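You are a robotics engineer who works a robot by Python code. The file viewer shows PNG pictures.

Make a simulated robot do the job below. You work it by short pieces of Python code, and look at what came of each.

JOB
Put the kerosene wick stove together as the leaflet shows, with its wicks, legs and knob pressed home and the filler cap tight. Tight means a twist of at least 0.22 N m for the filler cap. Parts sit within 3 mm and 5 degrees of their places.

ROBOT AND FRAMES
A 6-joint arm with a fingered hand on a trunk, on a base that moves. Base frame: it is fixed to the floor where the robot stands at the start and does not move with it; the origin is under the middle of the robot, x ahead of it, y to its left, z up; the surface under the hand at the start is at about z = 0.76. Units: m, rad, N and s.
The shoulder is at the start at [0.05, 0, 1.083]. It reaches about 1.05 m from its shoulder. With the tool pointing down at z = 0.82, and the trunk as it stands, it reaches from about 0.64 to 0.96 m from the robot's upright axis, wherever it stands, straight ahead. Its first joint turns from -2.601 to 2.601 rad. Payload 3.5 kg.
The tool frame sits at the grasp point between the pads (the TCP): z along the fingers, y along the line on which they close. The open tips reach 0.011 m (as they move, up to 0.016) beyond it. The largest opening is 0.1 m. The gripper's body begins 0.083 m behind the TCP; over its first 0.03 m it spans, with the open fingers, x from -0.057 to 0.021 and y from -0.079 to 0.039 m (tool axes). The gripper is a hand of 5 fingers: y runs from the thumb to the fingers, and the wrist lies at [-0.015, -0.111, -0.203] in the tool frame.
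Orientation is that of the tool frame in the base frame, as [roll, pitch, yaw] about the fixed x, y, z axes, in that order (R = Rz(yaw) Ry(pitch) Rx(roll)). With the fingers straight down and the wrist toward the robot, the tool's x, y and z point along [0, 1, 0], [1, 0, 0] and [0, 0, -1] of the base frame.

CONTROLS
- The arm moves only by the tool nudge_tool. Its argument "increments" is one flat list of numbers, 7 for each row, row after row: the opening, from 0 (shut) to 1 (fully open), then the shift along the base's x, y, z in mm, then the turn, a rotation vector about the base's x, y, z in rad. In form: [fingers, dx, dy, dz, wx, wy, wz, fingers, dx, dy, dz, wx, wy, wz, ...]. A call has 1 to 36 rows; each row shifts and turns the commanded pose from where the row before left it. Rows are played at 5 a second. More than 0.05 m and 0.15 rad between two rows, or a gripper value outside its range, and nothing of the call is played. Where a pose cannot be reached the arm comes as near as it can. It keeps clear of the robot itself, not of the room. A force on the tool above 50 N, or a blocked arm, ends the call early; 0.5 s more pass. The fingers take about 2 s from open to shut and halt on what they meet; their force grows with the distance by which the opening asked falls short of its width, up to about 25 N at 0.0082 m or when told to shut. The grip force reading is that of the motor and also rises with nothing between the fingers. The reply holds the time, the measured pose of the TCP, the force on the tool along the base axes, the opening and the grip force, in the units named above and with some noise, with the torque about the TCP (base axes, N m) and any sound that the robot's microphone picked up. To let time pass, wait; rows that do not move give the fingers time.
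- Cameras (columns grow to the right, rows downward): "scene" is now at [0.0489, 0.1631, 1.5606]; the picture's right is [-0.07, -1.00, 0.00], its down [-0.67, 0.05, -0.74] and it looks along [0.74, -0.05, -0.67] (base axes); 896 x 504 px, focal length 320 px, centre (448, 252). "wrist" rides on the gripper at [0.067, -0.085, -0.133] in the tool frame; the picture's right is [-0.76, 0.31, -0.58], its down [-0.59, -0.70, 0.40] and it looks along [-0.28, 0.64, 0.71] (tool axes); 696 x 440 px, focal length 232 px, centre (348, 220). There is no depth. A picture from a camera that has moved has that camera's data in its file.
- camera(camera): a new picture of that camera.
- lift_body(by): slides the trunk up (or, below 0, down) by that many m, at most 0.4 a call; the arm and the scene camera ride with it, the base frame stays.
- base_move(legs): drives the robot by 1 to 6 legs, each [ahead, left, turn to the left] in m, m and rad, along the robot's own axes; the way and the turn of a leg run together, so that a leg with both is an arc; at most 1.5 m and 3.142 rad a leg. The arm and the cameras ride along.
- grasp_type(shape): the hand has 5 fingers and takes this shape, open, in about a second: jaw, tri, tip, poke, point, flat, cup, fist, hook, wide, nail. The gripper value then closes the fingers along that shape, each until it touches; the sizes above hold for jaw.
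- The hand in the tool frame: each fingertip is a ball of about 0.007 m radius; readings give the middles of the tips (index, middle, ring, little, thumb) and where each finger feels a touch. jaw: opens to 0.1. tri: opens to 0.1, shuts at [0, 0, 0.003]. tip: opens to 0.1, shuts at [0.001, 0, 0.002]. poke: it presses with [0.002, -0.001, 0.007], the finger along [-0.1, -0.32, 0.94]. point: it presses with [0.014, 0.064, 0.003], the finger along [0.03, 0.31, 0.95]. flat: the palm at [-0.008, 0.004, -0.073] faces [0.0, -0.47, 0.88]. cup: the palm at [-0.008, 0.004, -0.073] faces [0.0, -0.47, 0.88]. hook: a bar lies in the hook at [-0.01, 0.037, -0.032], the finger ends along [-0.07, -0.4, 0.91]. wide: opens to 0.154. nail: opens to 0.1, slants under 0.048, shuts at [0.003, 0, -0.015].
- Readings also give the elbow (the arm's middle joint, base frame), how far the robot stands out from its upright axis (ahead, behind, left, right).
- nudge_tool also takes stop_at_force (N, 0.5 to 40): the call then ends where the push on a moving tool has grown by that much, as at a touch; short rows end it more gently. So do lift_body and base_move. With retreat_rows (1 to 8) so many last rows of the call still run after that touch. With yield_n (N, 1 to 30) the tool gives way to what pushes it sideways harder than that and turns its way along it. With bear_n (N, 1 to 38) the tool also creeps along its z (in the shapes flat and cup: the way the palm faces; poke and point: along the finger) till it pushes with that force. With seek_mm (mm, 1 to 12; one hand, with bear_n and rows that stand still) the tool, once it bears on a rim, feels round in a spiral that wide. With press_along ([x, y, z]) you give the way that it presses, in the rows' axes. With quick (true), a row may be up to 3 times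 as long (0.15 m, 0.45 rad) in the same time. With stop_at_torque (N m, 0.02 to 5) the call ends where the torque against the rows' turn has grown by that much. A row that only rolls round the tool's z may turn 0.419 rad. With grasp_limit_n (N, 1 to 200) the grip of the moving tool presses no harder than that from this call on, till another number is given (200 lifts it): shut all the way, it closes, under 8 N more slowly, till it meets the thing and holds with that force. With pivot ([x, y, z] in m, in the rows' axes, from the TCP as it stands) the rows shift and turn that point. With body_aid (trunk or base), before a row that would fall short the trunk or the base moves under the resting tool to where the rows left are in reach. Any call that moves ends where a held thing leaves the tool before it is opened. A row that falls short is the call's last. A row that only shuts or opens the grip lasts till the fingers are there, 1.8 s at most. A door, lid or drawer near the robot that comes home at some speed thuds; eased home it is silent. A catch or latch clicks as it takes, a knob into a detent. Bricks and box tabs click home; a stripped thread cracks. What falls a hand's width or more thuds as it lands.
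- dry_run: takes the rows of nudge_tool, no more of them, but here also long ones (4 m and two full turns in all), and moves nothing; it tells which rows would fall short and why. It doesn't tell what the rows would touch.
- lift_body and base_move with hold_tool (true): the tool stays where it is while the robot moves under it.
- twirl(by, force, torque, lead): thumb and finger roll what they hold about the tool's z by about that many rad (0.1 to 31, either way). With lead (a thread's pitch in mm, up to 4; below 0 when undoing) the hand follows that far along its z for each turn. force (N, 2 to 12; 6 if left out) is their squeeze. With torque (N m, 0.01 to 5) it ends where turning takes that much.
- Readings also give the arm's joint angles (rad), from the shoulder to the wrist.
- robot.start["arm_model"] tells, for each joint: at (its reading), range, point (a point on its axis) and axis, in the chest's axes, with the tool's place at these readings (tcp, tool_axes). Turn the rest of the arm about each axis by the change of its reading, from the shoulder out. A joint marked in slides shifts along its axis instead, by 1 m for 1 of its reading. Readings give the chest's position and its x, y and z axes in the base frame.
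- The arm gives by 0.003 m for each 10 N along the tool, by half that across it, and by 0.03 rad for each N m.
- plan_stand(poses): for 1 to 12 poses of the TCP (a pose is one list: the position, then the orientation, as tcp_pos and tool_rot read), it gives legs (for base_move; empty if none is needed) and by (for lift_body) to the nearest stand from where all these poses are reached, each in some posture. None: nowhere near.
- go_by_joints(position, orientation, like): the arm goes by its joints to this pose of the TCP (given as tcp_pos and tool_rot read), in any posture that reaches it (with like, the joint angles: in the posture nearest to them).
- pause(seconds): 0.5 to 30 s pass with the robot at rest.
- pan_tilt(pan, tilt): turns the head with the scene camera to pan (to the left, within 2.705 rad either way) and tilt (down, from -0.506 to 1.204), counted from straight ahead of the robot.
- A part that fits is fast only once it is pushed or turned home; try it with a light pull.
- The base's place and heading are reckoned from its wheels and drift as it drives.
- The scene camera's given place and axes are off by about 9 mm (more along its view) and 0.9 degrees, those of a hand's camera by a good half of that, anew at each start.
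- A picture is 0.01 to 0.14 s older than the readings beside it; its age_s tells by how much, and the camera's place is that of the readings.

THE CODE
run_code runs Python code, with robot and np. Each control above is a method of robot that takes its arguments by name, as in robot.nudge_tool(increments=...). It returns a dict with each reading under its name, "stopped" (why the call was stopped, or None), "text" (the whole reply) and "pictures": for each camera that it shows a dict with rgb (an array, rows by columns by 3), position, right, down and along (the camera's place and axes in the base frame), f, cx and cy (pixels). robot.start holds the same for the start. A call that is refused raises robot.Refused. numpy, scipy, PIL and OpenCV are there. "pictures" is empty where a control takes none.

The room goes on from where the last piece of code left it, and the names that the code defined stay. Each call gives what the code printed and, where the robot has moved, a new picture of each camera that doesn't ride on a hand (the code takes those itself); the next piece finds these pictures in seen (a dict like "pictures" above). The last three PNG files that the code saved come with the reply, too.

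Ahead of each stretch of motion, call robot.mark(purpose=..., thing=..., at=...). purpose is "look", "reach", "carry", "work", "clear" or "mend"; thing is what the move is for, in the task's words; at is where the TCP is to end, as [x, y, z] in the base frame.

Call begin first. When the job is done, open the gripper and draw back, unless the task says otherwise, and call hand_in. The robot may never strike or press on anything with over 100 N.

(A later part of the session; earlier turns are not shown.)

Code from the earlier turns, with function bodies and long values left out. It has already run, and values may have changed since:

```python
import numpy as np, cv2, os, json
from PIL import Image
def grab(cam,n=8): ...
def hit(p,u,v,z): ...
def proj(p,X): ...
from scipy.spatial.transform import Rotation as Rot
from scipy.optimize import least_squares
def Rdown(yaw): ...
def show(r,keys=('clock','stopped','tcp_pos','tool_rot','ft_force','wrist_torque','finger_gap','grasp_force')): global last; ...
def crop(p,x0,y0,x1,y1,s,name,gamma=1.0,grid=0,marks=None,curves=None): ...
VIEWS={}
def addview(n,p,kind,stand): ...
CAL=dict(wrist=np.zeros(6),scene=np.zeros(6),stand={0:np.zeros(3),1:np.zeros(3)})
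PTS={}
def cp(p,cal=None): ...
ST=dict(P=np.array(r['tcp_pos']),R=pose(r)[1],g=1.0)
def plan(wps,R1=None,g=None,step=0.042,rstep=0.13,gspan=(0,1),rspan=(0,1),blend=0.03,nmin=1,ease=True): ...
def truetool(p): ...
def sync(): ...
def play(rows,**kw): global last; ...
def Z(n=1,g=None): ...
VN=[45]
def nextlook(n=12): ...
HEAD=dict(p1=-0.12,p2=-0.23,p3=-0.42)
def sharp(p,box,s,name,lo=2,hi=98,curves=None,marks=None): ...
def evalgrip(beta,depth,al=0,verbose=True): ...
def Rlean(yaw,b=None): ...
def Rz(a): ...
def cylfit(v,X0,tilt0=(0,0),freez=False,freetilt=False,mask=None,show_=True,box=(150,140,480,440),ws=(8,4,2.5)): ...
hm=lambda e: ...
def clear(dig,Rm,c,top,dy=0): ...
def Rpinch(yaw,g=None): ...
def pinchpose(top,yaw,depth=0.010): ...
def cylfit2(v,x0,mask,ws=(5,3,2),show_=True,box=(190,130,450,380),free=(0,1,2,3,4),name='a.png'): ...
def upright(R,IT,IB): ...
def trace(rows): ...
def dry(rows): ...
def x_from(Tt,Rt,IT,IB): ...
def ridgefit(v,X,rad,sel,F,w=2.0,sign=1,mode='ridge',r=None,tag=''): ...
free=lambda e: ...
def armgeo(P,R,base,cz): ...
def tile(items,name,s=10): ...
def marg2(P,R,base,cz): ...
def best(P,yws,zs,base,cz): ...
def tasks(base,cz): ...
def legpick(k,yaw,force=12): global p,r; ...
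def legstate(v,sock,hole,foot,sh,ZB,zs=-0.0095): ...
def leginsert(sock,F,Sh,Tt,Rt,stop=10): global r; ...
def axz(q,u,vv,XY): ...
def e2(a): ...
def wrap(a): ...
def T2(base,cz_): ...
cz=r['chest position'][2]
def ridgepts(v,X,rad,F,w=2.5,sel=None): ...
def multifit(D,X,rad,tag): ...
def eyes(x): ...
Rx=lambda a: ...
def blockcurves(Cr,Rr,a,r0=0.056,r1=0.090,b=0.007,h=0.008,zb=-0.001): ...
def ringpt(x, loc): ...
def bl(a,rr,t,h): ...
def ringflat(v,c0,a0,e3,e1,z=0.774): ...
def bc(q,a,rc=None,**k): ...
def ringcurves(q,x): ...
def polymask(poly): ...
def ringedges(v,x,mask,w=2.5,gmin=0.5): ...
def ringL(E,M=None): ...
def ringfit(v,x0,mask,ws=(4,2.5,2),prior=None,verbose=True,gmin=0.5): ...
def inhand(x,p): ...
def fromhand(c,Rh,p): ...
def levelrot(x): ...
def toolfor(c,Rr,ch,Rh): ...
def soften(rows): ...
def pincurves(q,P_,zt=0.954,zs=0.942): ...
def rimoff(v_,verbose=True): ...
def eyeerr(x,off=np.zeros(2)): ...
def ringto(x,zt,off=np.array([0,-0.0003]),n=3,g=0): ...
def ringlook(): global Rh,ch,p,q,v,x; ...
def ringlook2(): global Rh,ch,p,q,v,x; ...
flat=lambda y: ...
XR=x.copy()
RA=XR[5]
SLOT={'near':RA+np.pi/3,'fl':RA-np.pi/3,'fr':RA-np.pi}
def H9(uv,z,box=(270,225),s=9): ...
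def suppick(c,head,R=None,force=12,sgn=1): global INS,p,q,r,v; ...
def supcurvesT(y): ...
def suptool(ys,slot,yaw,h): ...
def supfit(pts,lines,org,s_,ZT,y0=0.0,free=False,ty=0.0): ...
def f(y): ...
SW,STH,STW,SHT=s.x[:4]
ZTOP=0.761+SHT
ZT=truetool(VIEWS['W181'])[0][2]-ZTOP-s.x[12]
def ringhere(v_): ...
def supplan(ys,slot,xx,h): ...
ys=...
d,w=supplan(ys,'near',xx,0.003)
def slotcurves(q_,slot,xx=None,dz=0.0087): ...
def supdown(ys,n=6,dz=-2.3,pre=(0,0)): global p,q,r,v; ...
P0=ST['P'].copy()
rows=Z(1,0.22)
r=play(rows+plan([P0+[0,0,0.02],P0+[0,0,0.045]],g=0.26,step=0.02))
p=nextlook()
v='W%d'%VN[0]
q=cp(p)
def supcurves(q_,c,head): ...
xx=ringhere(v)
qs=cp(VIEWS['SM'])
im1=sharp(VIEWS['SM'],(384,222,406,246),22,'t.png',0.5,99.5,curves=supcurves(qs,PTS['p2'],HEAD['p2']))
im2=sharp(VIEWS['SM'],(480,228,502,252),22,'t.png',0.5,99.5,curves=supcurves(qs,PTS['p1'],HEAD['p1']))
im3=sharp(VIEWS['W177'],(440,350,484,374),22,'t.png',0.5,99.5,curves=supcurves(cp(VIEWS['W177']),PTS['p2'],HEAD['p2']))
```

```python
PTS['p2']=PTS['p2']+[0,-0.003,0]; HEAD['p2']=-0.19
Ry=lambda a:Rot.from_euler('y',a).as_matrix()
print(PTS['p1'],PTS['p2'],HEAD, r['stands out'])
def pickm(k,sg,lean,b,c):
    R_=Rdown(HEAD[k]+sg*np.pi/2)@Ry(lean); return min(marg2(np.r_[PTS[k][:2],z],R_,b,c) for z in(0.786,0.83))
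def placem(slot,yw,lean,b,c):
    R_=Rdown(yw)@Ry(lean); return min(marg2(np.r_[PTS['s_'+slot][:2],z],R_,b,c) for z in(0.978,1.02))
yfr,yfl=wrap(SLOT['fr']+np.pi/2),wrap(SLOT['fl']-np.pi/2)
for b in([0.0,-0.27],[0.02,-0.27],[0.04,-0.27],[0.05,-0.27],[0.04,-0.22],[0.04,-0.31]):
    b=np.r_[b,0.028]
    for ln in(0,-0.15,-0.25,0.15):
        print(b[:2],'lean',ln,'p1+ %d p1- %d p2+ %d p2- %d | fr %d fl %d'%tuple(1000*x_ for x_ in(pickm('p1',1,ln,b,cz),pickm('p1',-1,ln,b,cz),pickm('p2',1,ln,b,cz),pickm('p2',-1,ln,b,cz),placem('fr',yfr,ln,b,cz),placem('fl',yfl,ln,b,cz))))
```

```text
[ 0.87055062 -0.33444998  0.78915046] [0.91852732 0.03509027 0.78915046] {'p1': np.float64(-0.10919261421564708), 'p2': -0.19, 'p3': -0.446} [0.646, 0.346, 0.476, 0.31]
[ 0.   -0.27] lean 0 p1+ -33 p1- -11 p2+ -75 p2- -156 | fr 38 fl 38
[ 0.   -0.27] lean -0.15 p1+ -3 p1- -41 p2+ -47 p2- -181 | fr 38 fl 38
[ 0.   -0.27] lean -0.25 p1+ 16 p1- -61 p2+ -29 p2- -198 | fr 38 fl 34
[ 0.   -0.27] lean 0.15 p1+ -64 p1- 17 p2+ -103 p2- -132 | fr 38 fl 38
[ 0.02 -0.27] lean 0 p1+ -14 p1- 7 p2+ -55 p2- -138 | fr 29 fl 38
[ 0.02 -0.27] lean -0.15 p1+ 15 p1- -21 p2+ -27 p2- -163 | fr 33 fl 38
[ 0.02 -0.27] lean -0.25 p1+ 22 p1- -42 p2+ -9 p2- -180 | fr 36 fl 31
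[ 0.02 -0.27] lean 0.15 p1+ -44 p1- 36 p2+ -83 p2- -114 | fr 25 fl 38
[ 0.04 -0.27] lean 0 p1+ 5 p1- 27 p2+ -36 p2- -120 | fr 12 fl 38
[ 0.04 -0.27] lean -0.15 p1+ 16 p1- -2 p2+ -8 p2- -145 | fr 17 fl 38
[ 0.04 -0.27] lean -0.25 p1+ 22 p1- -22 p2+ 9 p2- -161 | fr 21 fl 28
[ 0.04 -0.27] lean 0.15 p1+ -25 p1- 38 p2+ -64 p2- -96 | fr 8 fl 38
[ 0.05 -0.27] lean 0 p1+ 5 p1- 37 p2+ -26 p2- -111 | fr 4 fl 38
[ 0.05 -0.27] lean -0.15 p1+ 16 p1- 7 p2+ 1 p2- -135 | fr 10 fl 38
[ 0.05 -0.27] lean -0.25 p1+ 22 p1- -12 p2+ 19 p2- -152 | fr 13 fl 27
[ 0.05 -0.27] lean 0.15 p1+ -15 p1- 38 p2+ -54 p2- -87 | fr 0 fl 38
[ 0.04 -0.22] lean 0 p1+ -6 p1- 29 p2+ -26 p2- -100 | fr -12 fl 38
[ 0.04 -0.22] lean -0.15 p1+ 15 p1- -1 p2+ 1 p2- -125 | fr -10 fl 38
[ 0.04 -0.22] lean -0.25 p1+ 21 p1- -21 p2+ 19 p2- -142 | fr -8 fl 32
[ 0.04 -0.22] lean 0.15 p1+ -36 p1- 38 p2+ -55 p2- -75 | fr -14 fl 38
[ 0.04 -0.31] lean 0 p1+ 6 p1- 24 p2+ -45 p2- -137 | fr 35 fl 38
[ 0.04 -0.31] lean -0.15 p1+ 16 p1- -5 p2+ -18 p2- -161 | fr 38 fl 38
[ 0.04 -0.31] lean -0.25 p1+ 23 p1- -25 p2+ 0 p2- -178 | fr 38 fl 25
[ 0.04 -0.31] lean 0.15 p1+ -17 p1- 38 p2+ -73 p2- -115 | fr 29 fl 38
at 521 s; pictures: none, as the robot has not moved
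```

```python
print('table leg foot',hit(qs,492,452,0.0))
b=np.array([0.035,-0.268,0.028]); LEAN=-0.3
print([round(x_*1000) for x_ in(pickm('p1',1,LEAN,b,cz),pickm('p2',1,LEAN,b,cz),placem('fr',yfr,LEAN,b,cz),placem('fl',yfl,LEAN,b,cz))])
if hit(qs,492,452,0.0)[0]>0.395:
    robot.mark(purpose='reach',thing='second pan support',at=[float(x_) for x_ in np.r_[PTS['p1'][:2],0.785]])
    r=robot.base_move(legs=[[0.136,0.0,0.0]]); show(r); print(r['robot x, y, heading'],r['chest position'],r['stands out'])
    STAND=4; CAL['stand'][4]=np.zeros(3)
    p=nextlook(); v='W%d'%VN[0]; q=cp(p)
    ps=grab('scene',16); addview('SN',ps,'scene',4); qs=cp(ps)
    nm=['eyeL','eyeR','eyeF','captop','knobtop','B1','B2','B3','Rfr','Rnr','Rnl','lbl','ltl','ltr']
    sharp(p,(100,60,560,440),3,'a.png',0.5,99,marks=[proj(q,PTS[k]) for k in nm])
    sharp(ps,(120,180,400,420),5,'b.png',0.5,99.5,marks=[proj(qs,PTS[k]) for k in nm])
```

```text
table leg foot [ 0.37476723 -0.34928822  0.        ]
[25, 14, 26, 23]
at 521 s; pictures: none, as the robot has not moved
```

```python
ps=VIEWS['SM']; qs=cp(ps)
sharp(ps,(420,360,580,504),7,'a.png',0.5,99.5)
print(robot.start['stands out'])
for z in(0.1,0.2,0.3,0.4): print(z,hit(qs,463,495,z).round(3),hit(qs,512,496,z).round(3))
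crop(VIEWS['W179'],0,0,696,440,2,'b.png',0.7,50); crop(VIEWS['W138'],0,200,300,440,3,'c.png',0.7,50);
```

```text
a.png origin 420 360 scale 7
[0.782, 0.31, 0.31, 0.359]
0.1 [ 0.213 -0.206  0.1  ] [ 0.202 -0.387  0.1  ]
0.2 [ 0.195 -0.2    0.2  ] [ 0.184 -0.368  0.2  ]
0.3 [ 0.176 -0.193  0.3  ] [ 0.167 -0.349  0.3  ]
0.4 [ 0.158 -0.187  0.4  ] [ 0.149 -0.33   0.4  ]
b.png origin 0 0 scale 2
c.png origin 0 200 scale 3
at 521 s; pictures: a.png, b.png, c.png
```

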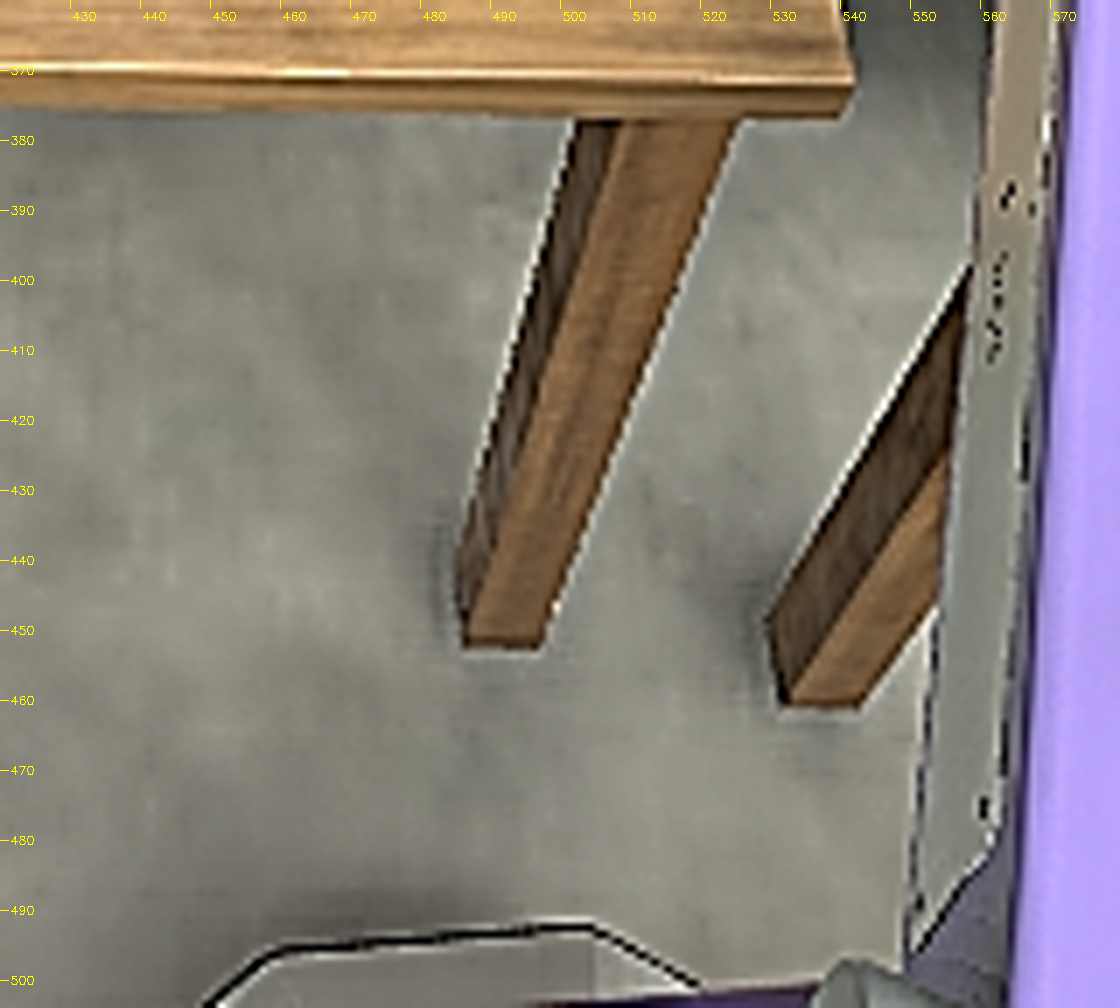

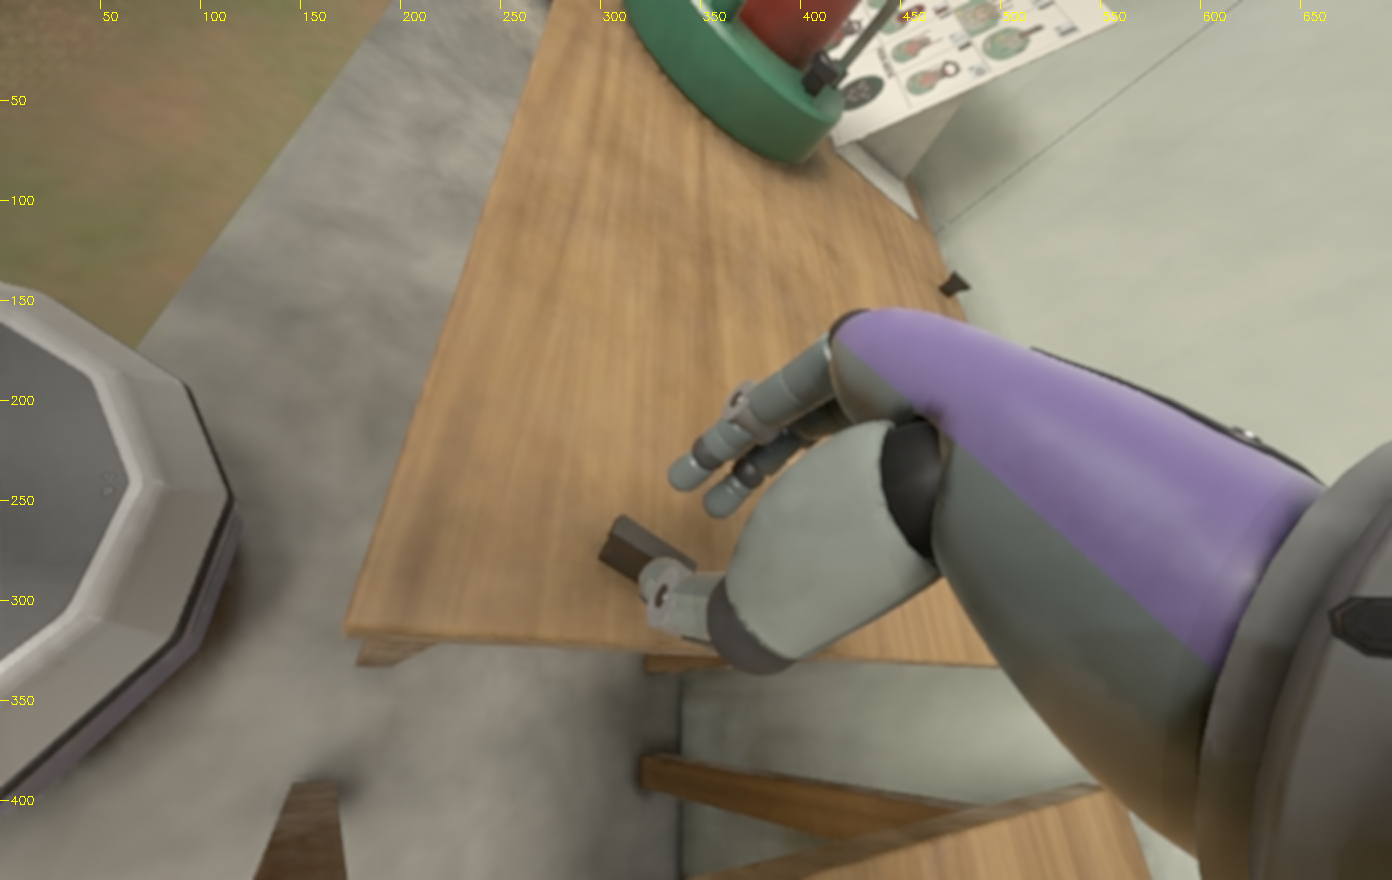

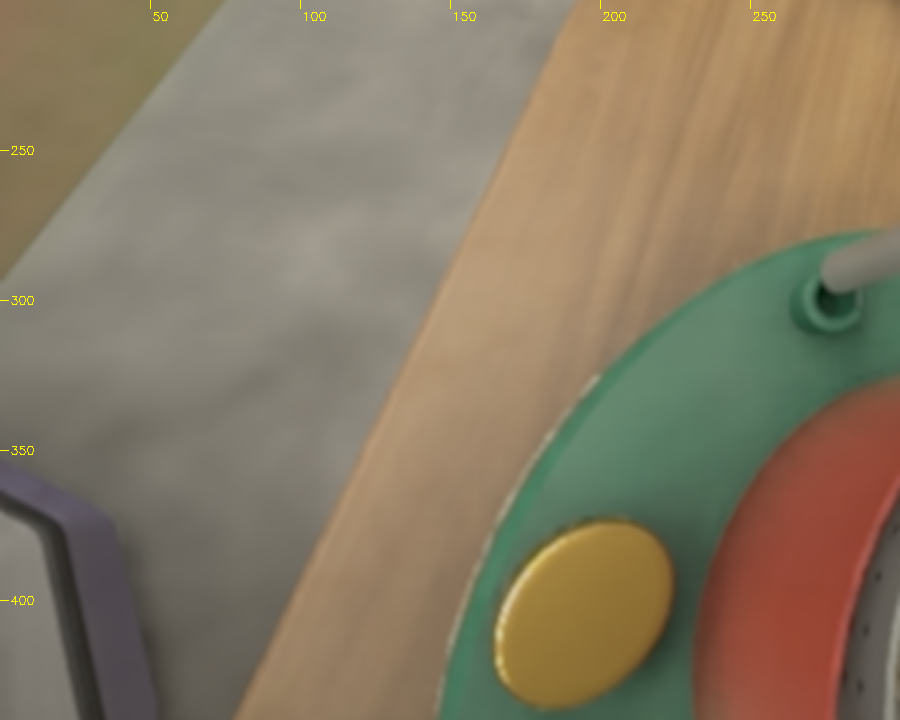

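```python
b=np.array([0.029,-0.268,0.028]); LEAN=-0.32
print([round(x_*1000) for x_ in(pickm('p1',1,LEAN,b,cz),pickm('p2',1,LEAN,b,cz),placem('fr',yfr,LEAN,b,cz),placem('fl',yfl,LEAN,b,cz))])
robot.mark(purpose='reach',thing='second pan support',at=[float(x_) for x_ in np.r_[PTS['p1'][:2],0.785]])
r=robot.base_move(legs=[[0.13,0.0,0.0]]); show(r); print(r['robot x, y, heading'],r['chest position'],r['stands out'])
STAND=4; CAL['stand'][4]=np.zeros(3)
p=nextlook(); v='W%d'%VN[0]; q=cp(p)
ps=grab('scene',16); addview('SN',ps,'scene',4); qs=cp(ps)
nm=['eyeL','eyeR','eyeF','captop','knobtop','B1','B2','B3','Rfr','Rnr','Rnl','lbl','ltl','ltr']
sharp(p,(60,60,520,440),3,'a.png',0.5,99,marks=[proj(q,PTS[k]) for k in nm])
sharp(ps,(120,180,400,420),5,'b.png',0.5,99.5,marks=[proj(qs,PTS[k]) for k in nm]);
```

```text
[26, 12, 31, 21]
clock=522.3 | stopped=None | tcp_pos=[0.6034, 0.1653, 1.0245] | tool_rot=[3.092, 0.001, 3.05] | ft_force=[0.1, 0.9, 0.6] | wrist_torque=[0.01, -0.06, 0.01] | finger_gap=0.0276 | grasp_force=0.1
[0.0271, -0.2693, 0.024] [0.0324, -0.2688, 1.0817] [0.646, 0.316, 0.476, 0.31]
a.png origin 60 60 scale 3
b.png origin 120 180 scale 5
at 522 s; pictures: scene, a.png, b.png
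```

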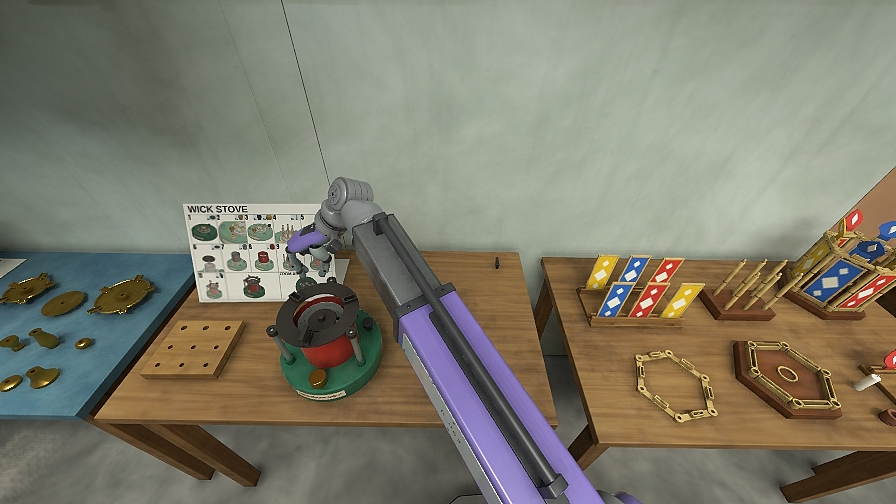

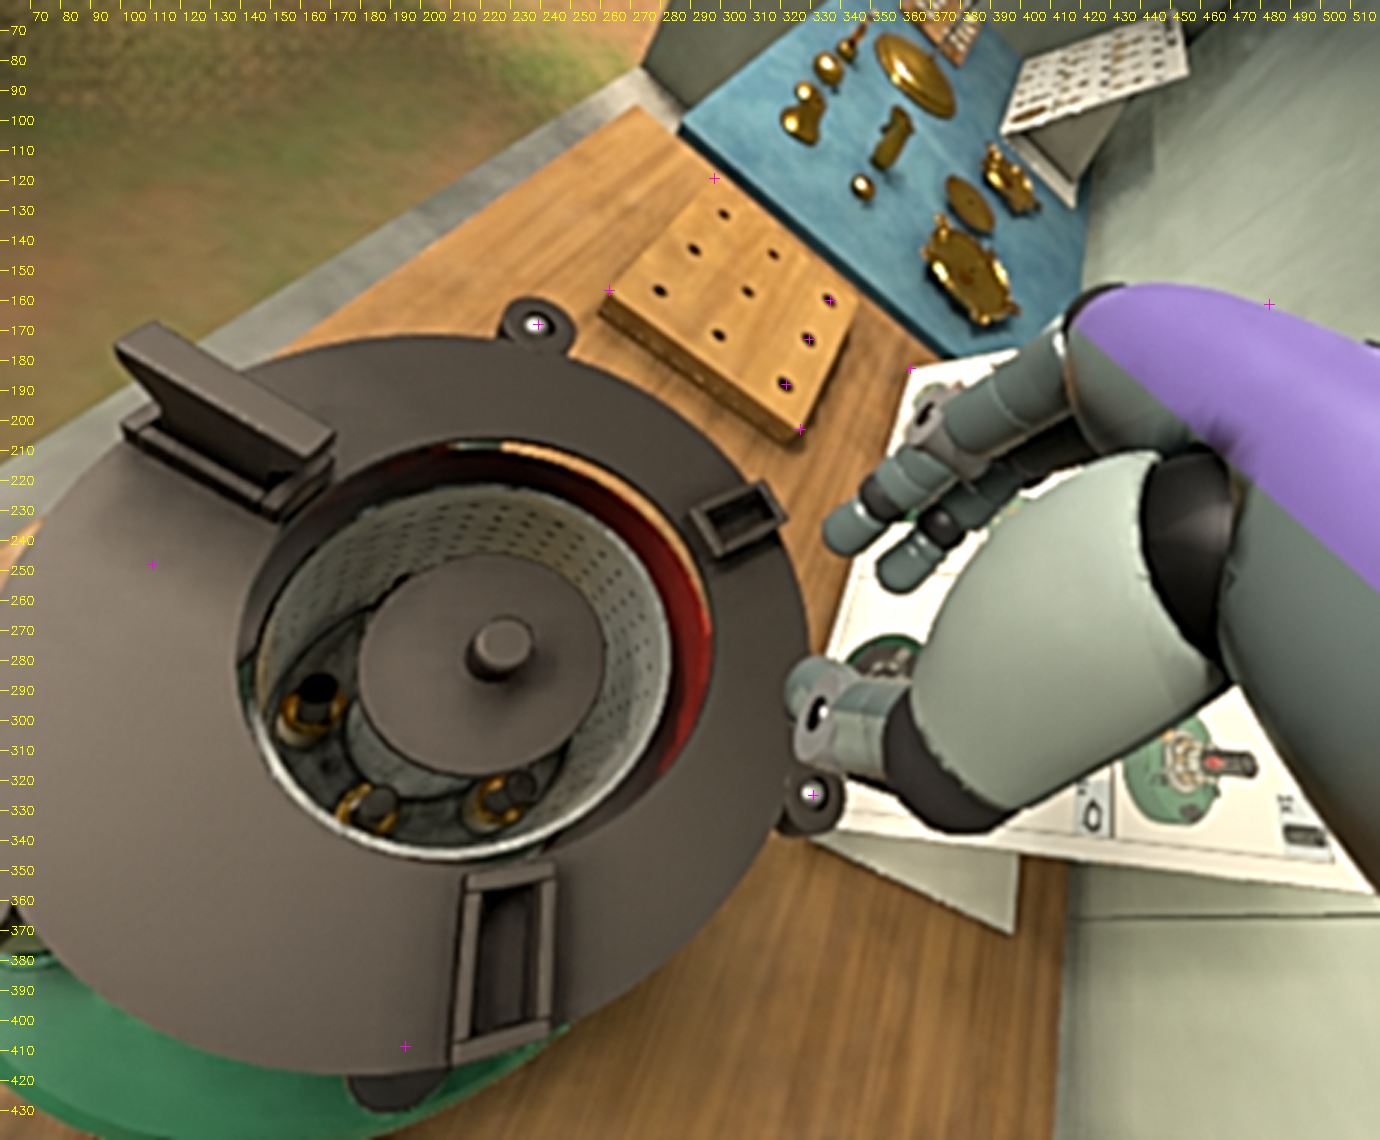

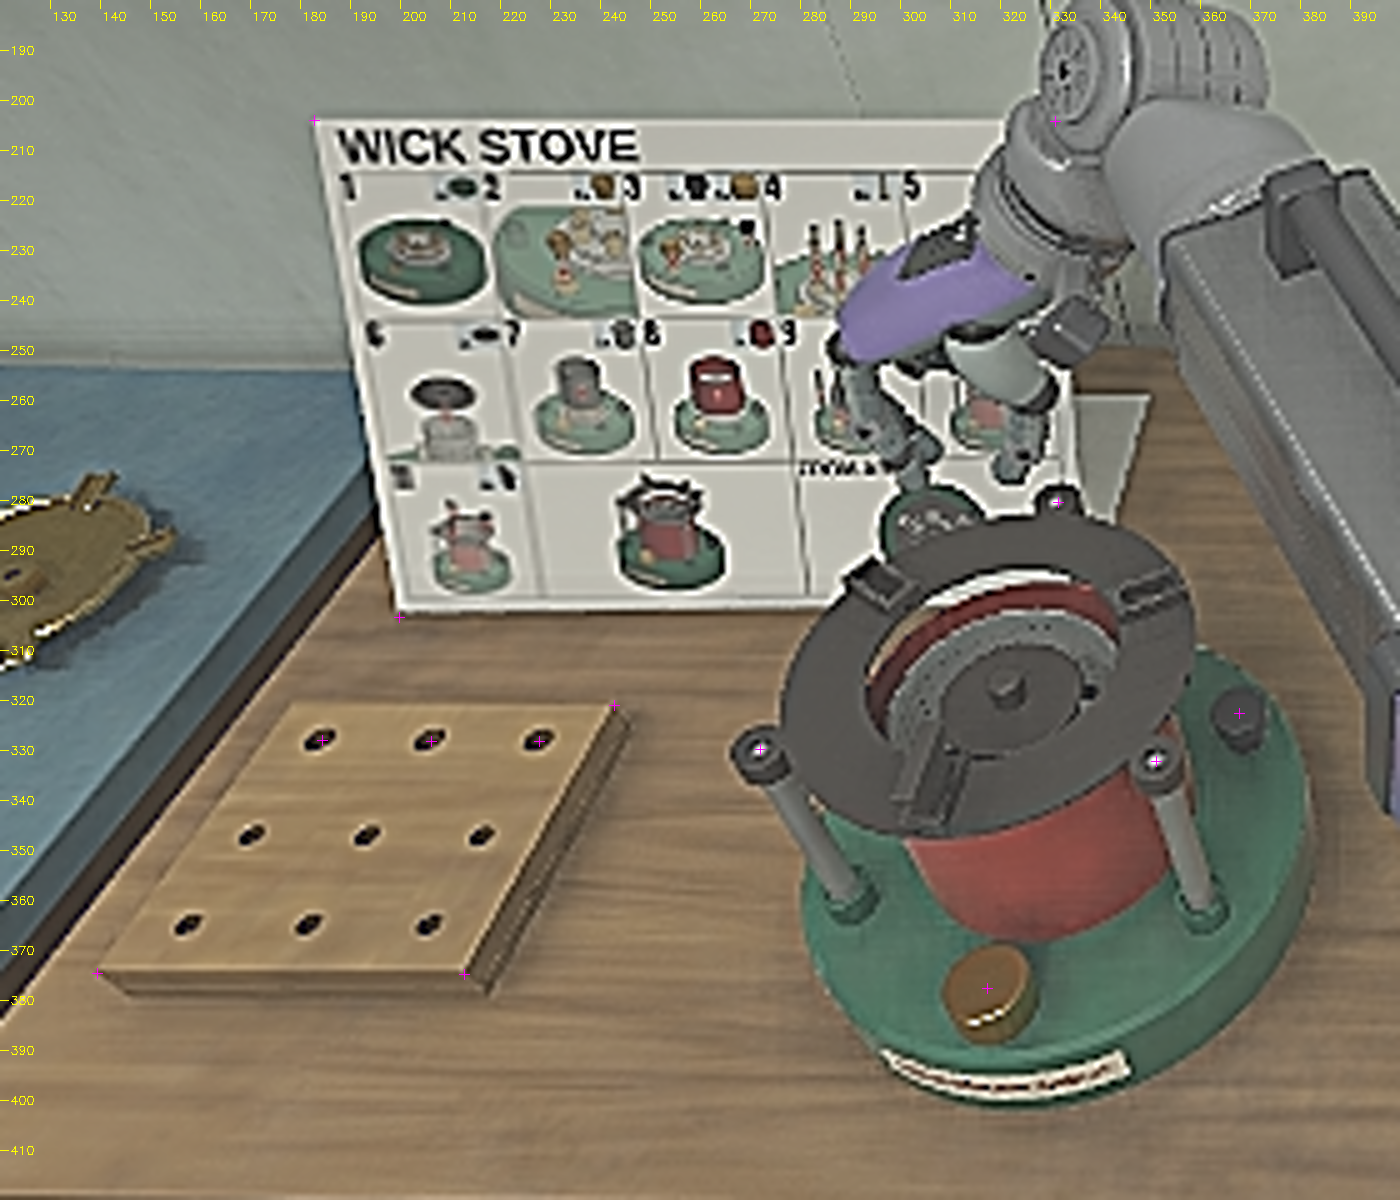

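```python
BASE=np.array([0.030,-0.269,0.024]); cz=1.082
xx=ringhere(v); cS=xx[:3]+0.0736*e2(SLOT['near'])+[0,0,SHT]
sharp(p,(88,158,183,243),11,'a.png',0.5,95,curves=supcurves(q,cS,SLOT['near'])+slotcurves(q,'near',xx)[1:])
Rg=Rdown(HEAD['p1']+np.pi/2)@Ry(LEAN); H=np.r_[PTS['p1'][:2],0.815]-Rg@np.array([0,0,0.003])
sync(); rows=plan([np.array([0.70,0.03,1.01]),H+[-0.02,0.04,0.06],H],R1=Rg,g=0.28,blend=0.08,rspan=(0,0.6)); t=dry(rows); print(len(rows),t,min(marg2(P_,R_,BASE,cz) for P_,R_ in trace(rows)))
if 'every row' in t:
    r=play(rows); print(r['fingertips'])
    p=nextlook(); v='W%d'%VN[0]; q=cp(p); sharp(p,(270,225,390,325),9,'b.png',0.5,99,curves=supcurves(q,PTS['p1'],HEAD['p1'])); sharp(p,(270,225,390,325),9,'c.png',0.5,90)
```

```text
W187 centre [545.5 156.  955.5] angle 2.0275 normal [4. 6.] {'re0': (18, 0.05), 're1': (8, 0.63), 'rh0': (30, 0.84), 'rh1': (30, 1.01), 'ri': (41, 0.41), 'ro': (121, 0.1)} sd [0.  0.  0.1 0.6 1.5 0.5]
a.png origin 88 158 scale 11
17 every row is in reach 0.013725792704131087
t=526.8 n=17 P [ 868.8 -332.3  818. ] yaw 1.459 err [-0.8  2.1  0.2] [ 3. -1. -3.] F [-0.2, -0.6, 0.0] T [0.0, -0.01, -0.01] gap 0.0289 grip 0.1 
[[0.009, 0.0205, 0.0033], [-0.0086, 0.0204, 0.0037], [-0.023, -0.0169, -0.0417], [-0.0335, -0.0152, -0.0489], [0.0002, -0.0212, 0.0028]]
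b.png origin 270 225 scale 9
c.png origin 270 225 scale 9
at 527 s; pictures: scene, a.png, b.png, c.png
```

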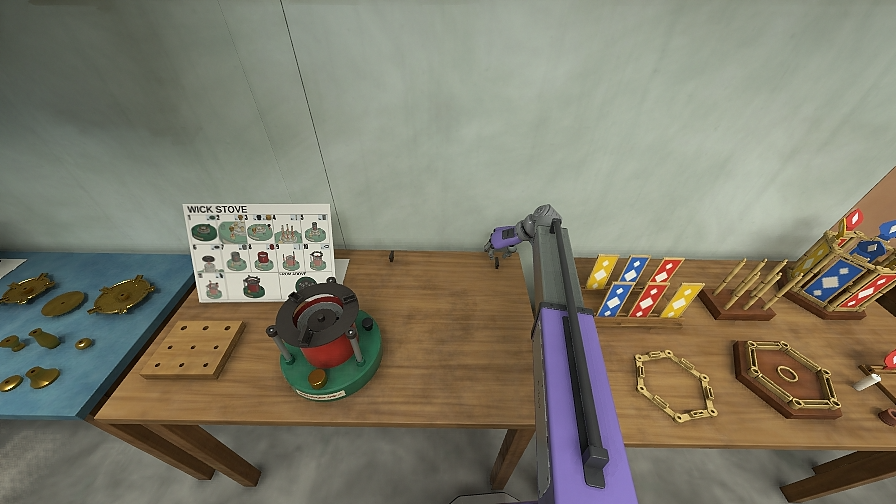

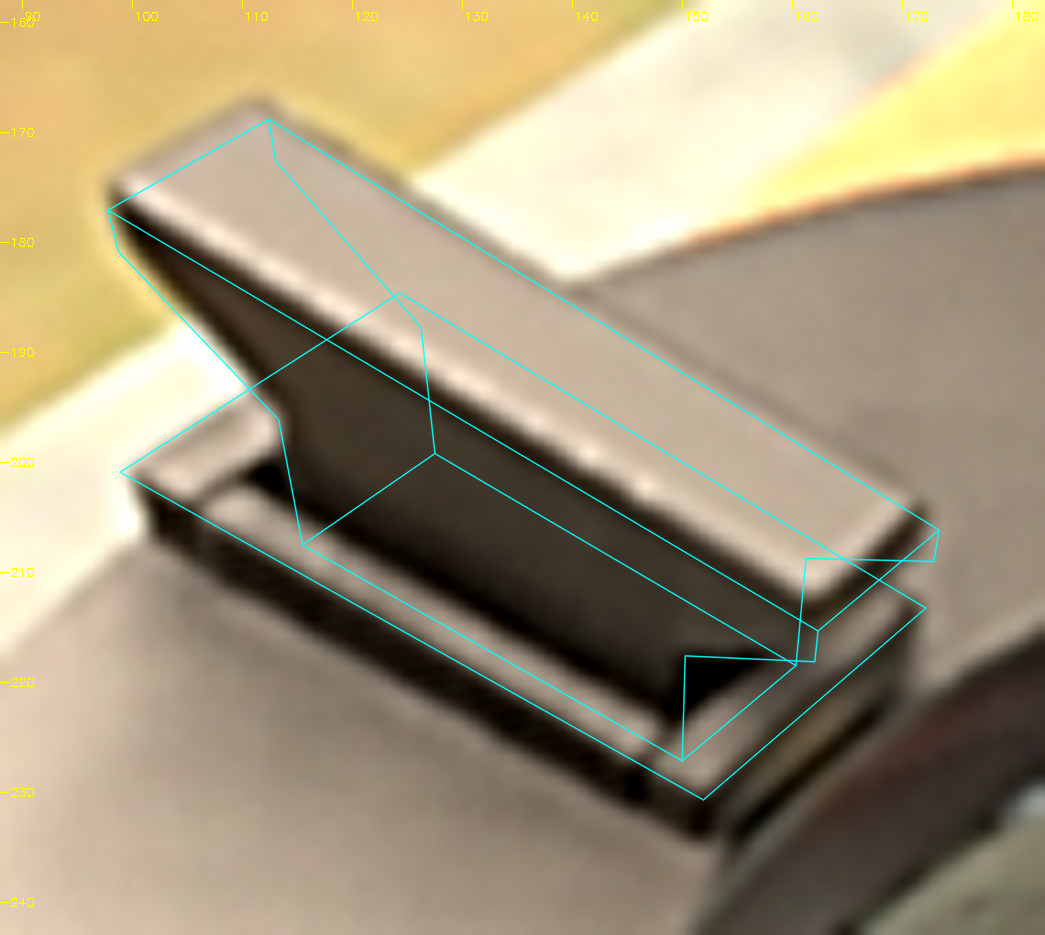

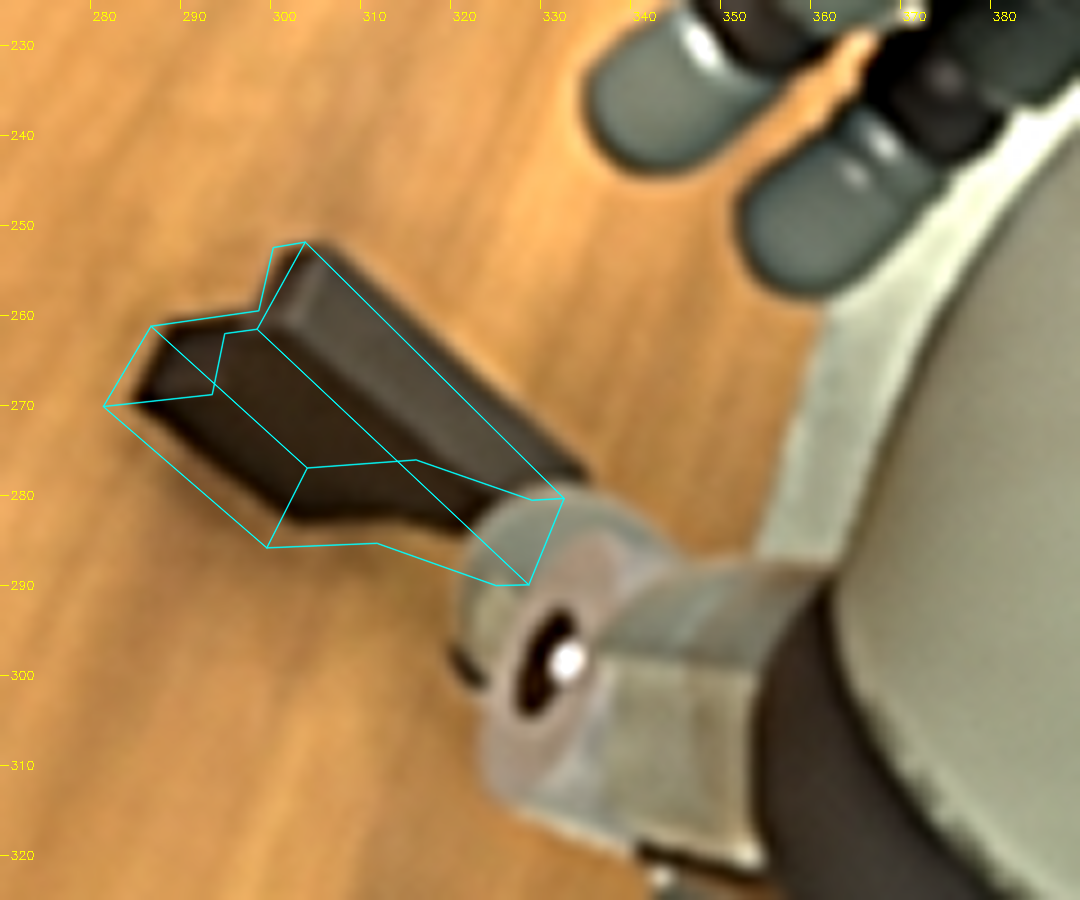

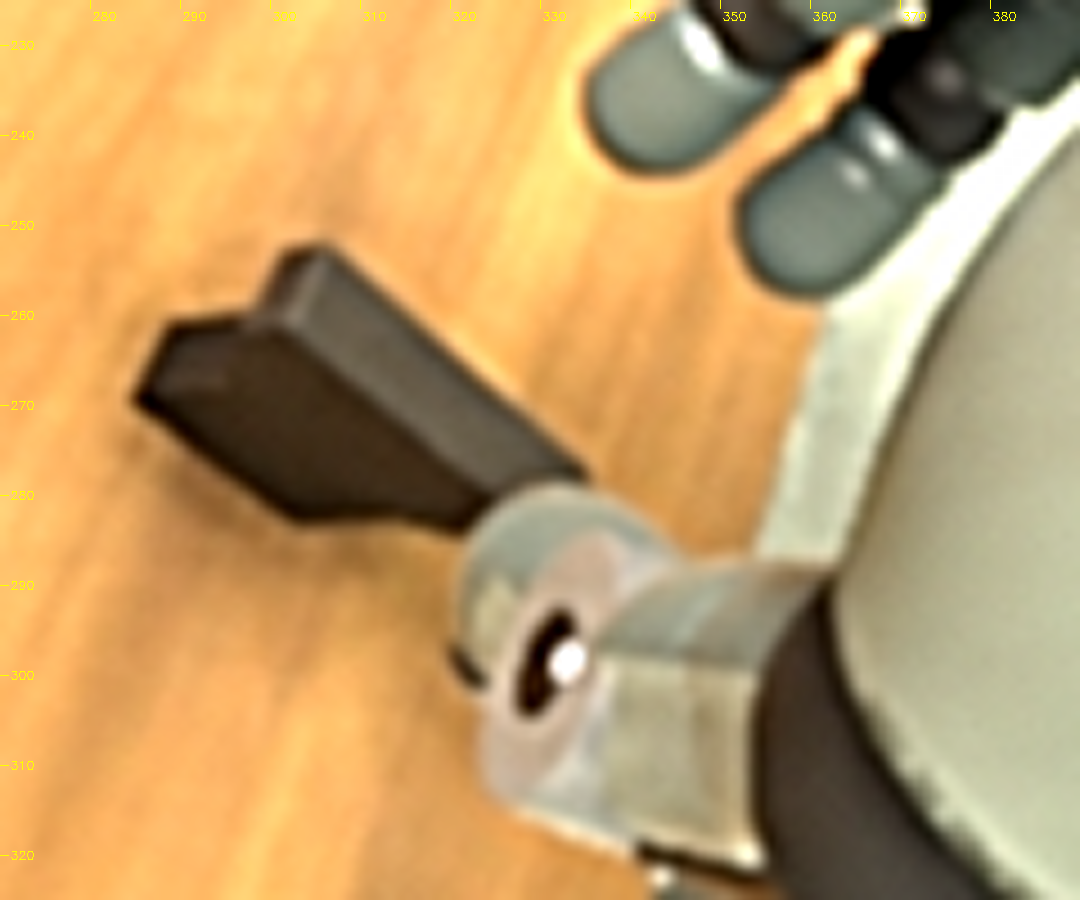

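```python
def supstand(pts,lines,org,s_,c0,h0):
    U=lambda uv:np.array(org)+np.array(uv)/s_; th=STH
    K={'tf':(SW,th,0),'tn':(SW,-th,0),'fn':(STW,-th,SHT),'ff':(STW,th,SHT),'fnr':(-STW,-th,SHT),'tfr':(-SW,th,0)}; LN={'tf':((SW,th,0),(-SW,th,0)),'tn':((SW,-th,0),(-SW,-th,0)),'fn':((STW,-th,SHT),(-STW,-th,SHT))}
    def f(y):
        Rs=Rdown(y[3]+np.pi/2); P_=lambda a:proj(q,y[:3]+Rs@np.array(a)); out=[]
        for k,uv in pts.items(): out+=list((P_(K[k])-U(uv))/0.5)
        for k,l in lines.items():
            a,b=P_(LN[k][0]),P_(LN[k][1]); n=np.array([-(b-a)[1],(b-a)[0]])/np.linalg.norm(b-a); out+=[(U(uv)-a)@n/(0.35 if k!='tn' else 0.7) for uv in l]
        return np.r_[out,(y[2]-ZTOP)/0.0006]
    s=least_squares(f,np.r_[c0,h0],x_scale=1e-3); print((s.x*1000).round(1),s.fun.round(1)); return s.x[:3],s.x[3]
c1,h1=supstand({'tf':(322,237),'tn':(283,320),'fn':(127,400),'ff':(169,321),'fnr':(295,528)},{'tf':[(450,350),(590,473)],'tn':[(400,422)],'fn':[(210,464)]},(270,225),9,PTS['p1'],HEAD['p1'])
def suppick(c,head,lean,force=16):
    global r,p,v,q,ZT,YS0
    Tt,Rt=truetool(p); sync(); Rg=Rdown(head+np.pi/2)@Ry(lean); G=c-[0,0,0.0066]-Rg@np.array([0,0,0.003]); G2=G+ST['P']-Tt
    rows=plan([G2+[0,0,0.018],G2],R1=Rg@Rt.T@ST['R'],step=0.012,blend=0.01,rspan=(0,0.6)); t=dry(rows)
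    if 'every row' not in t: print(t); return False
    r=play(rows)
    if r['stopped'] or abs(r['ft_force'][2])>2.5: print('unexpected'); return False
    p=nextlook(8); Tt,Rt=truetool(p); e=Tt-G; print('miss',(e*1000).round(1))
    pre=[[0.2,*(-e*1000),0,0,0]]+Z(1,0.2) if (abs(e@Rt[:,1])>0.0012 or abs(e[2])>0.0013 or np.linalg.norm(e)>0.0022) else []
    r=play(pre+Z(4,0),grasp_limit_n=force); print(r['fingertips'])
    p=nextlook(); v='W%d'%VN[0]; q=cp(p); Tt,Rt=truetool(p)
    YS0=np.r_[Rt.T@(c-Tt),Rot.from_matrix(Rt.T@Rdown(head+np.pi/2)).as_rotvec()]; ZT=YS0[2]; print('expected in hand',(YS0*1000).round(1)); return True
ok=suppick(c1,h1,LEAN)
sharp(p,(295,225,380,295),13,'b.png',0.5,90,curves=supcurves(q,c1,h1));
```

```text
[ 872.4 -332.   789.3  -53.9] [ 0.4 -0.2 -0.5  1.3  0.2 -0.3  0.4 -1.  -0.3 -0.2  0.2 -0.4 -0.6  0.4
  0.2]
t=528.3 n=5 P [ 870.4 -331.8  786.9] yaw 1.523 err [-1.   0.1  1.4] [1. 3. 6.] F [0.2, 0.1, 0.5] T [-0.04, 0.03, 0.03] gap 0.0289 grip 0.0 
miss [-1.   0.1  1.4]
t=530.6 n=6 P [ 872.  -332.7  784.7] yaw 1.522 err [-0.3 -0.6  0.6] [1. 4. 5.] F [-0.8, 0.1, -0.2] T [0.01, 0.0, 0.0] gap 0.0061 grip 16.2 
     mean force : [0.09, -0.11, 0.01]
     touch : [[0.0089, 0.005, 0.0028], [-0.0078, 0.0044, 0.0026], None, None, [-0.0009, -0.0043, 0.0034]]
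[[0.0083, 0.0093, 0.0022], [-0.0087, 0.0087, 0.0047], [-0.0225, -0.0178, -0.0432], [-0.0336, -0.0156, -0.0509], [0.0002, -0.0103, 0.0021]]
expected in hand [ -1.7   0.7  -4.3   2.  316.4   4.6]
b.png origin 295 225 scale 13
at 531 s; pictures: scene, b.png
```

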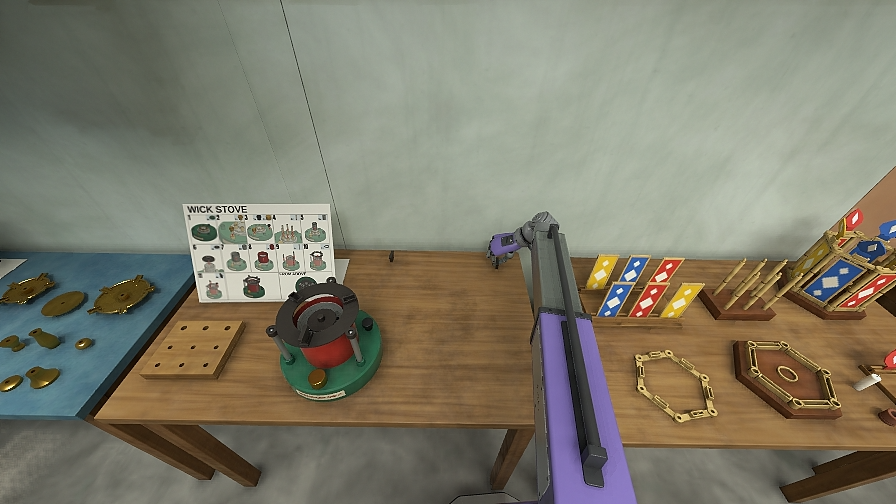

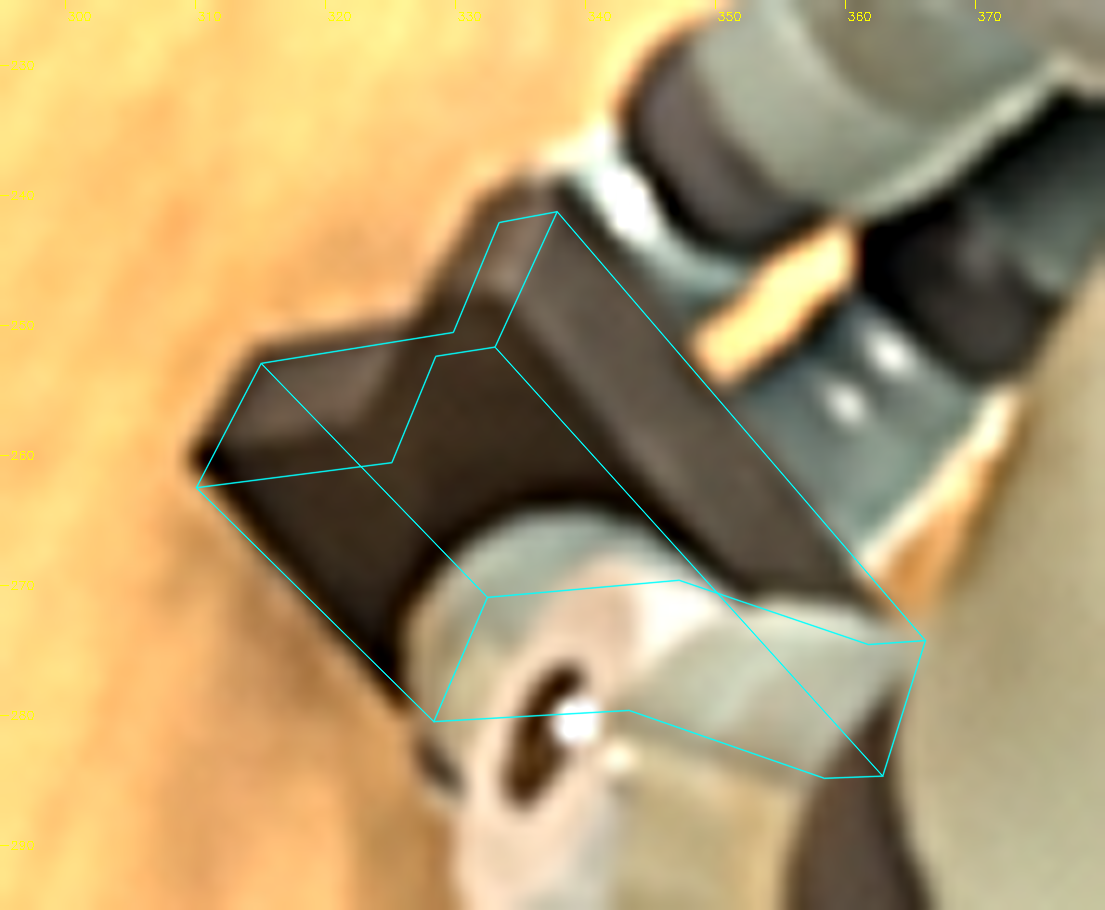

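```python
ys=supfit({'tf':(545,172),'tn':(497,305),'fn':(186,460),'ff':(255,343)},{'tf':[(700,365),(860,570)],'tn':[(600,425),(700,545)],'fn':[(300,604),(390,696)]},(295,225),13,ZT,y0=0.0001,ty=YS0[4])
H,Rg=suptool(ys,'fr',yfr,0.009)
robot.mark(purpose='carry',thing='second pan support',at=[float(x_) for x_ in H-[0,0,0.016]])
sync(); P0=ST['P'].copy()
rows=plan([P0+[0,0,0.035],P0+[-0.07,0.10,0.16],H+[0.04,-0.06,0.035],H+[0,0,0.018],H],R1=Rg,blend=0.07,rspan=(0.12,0.85)); rows=soften(rows); t=dry(rows); print(len(rows),t,min(marg2(P_,R_,BASE,cz) for P_,R_ in trace(rows)))
if 'every row' in t:
    r=play(rows); print(r['fingertips'])
    p=nextlook(16); v='W%d'%VN[0]; q=cp(p); xx=ringhere(v)
    sharp(p,(280,225,375,300),12,'a.png',0.5,90); sharp(p,(280,225,375,300),12,'b.png',0.5,90,curves=supcurvesT(ys)+slotcurves(q,'fr',xx))
    sharp(p,(100,100,550,440),3,'c.png',0.5,97,curves=ringcurves(q,xx))
```

```text
in hand [-3.000e-01  9.000e-01 -5.200e+00  4.280e+01  3.189e+02  5.740e+01
  4.400e+00] foot [ 8.6  0.  21.5] res [ 1.6  0.4 -0.8 -0.7 -0.7  0.8 -0.9  0.6  0.3 -0.2 -0.7 -1.   1.1 -0.1
 -1.1  1.2  0.   0.3 -0. ] sd [ 0.3  0.4  0.5 10.1 11.5 14.9  0.1]
19 every row is in reach 0.022053269213311327
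t=535.4 n=19 P [577.5  87.  993.3] yaw 0.513 err [ 1.  -1.  -1.2] [-6. -1. -4.] F [0.0, -0.6, -0.3] T [-0.02, 0.0, 0.01] gap 0.0035 grip 15.9 
     touch : [[0.0096, 0.0038, 0.0016], [-0.0088, 0.0031, 0.0039], None, None, [-0.0001, -0.005, 0.0033]]
[[0.0082, 0.009, 0.0031], [-0.0098, 0.0077, 0.0042], [-0.0229, -0.0181, -0.0553], [-0.0321, -0.0173, -0.063], [0.0003, -0.0106, 0.0026]]
W191 centre [545.4 157.2 955. ] angle 2.0255 normal [ 7. -1.] {'re0': (6, 0.39), 're1': (15, 0.08), 're2': (19, 0.22), 'rh0': (36, 0.37), 'rh1': (34, 0.33), 'rh2': (27, 0.88), 'ri': (42, 0.39), 'ro': (100, 0.11)} sd [0.  0.  0.  0.8 0.9 0.5]
a.png origin 280 225 scale 12
b.png origin 280 225 scale 12
c.png origin 100 100 scale 3
at 535 s; pictures: scene, a.png, b.png, c.png
```

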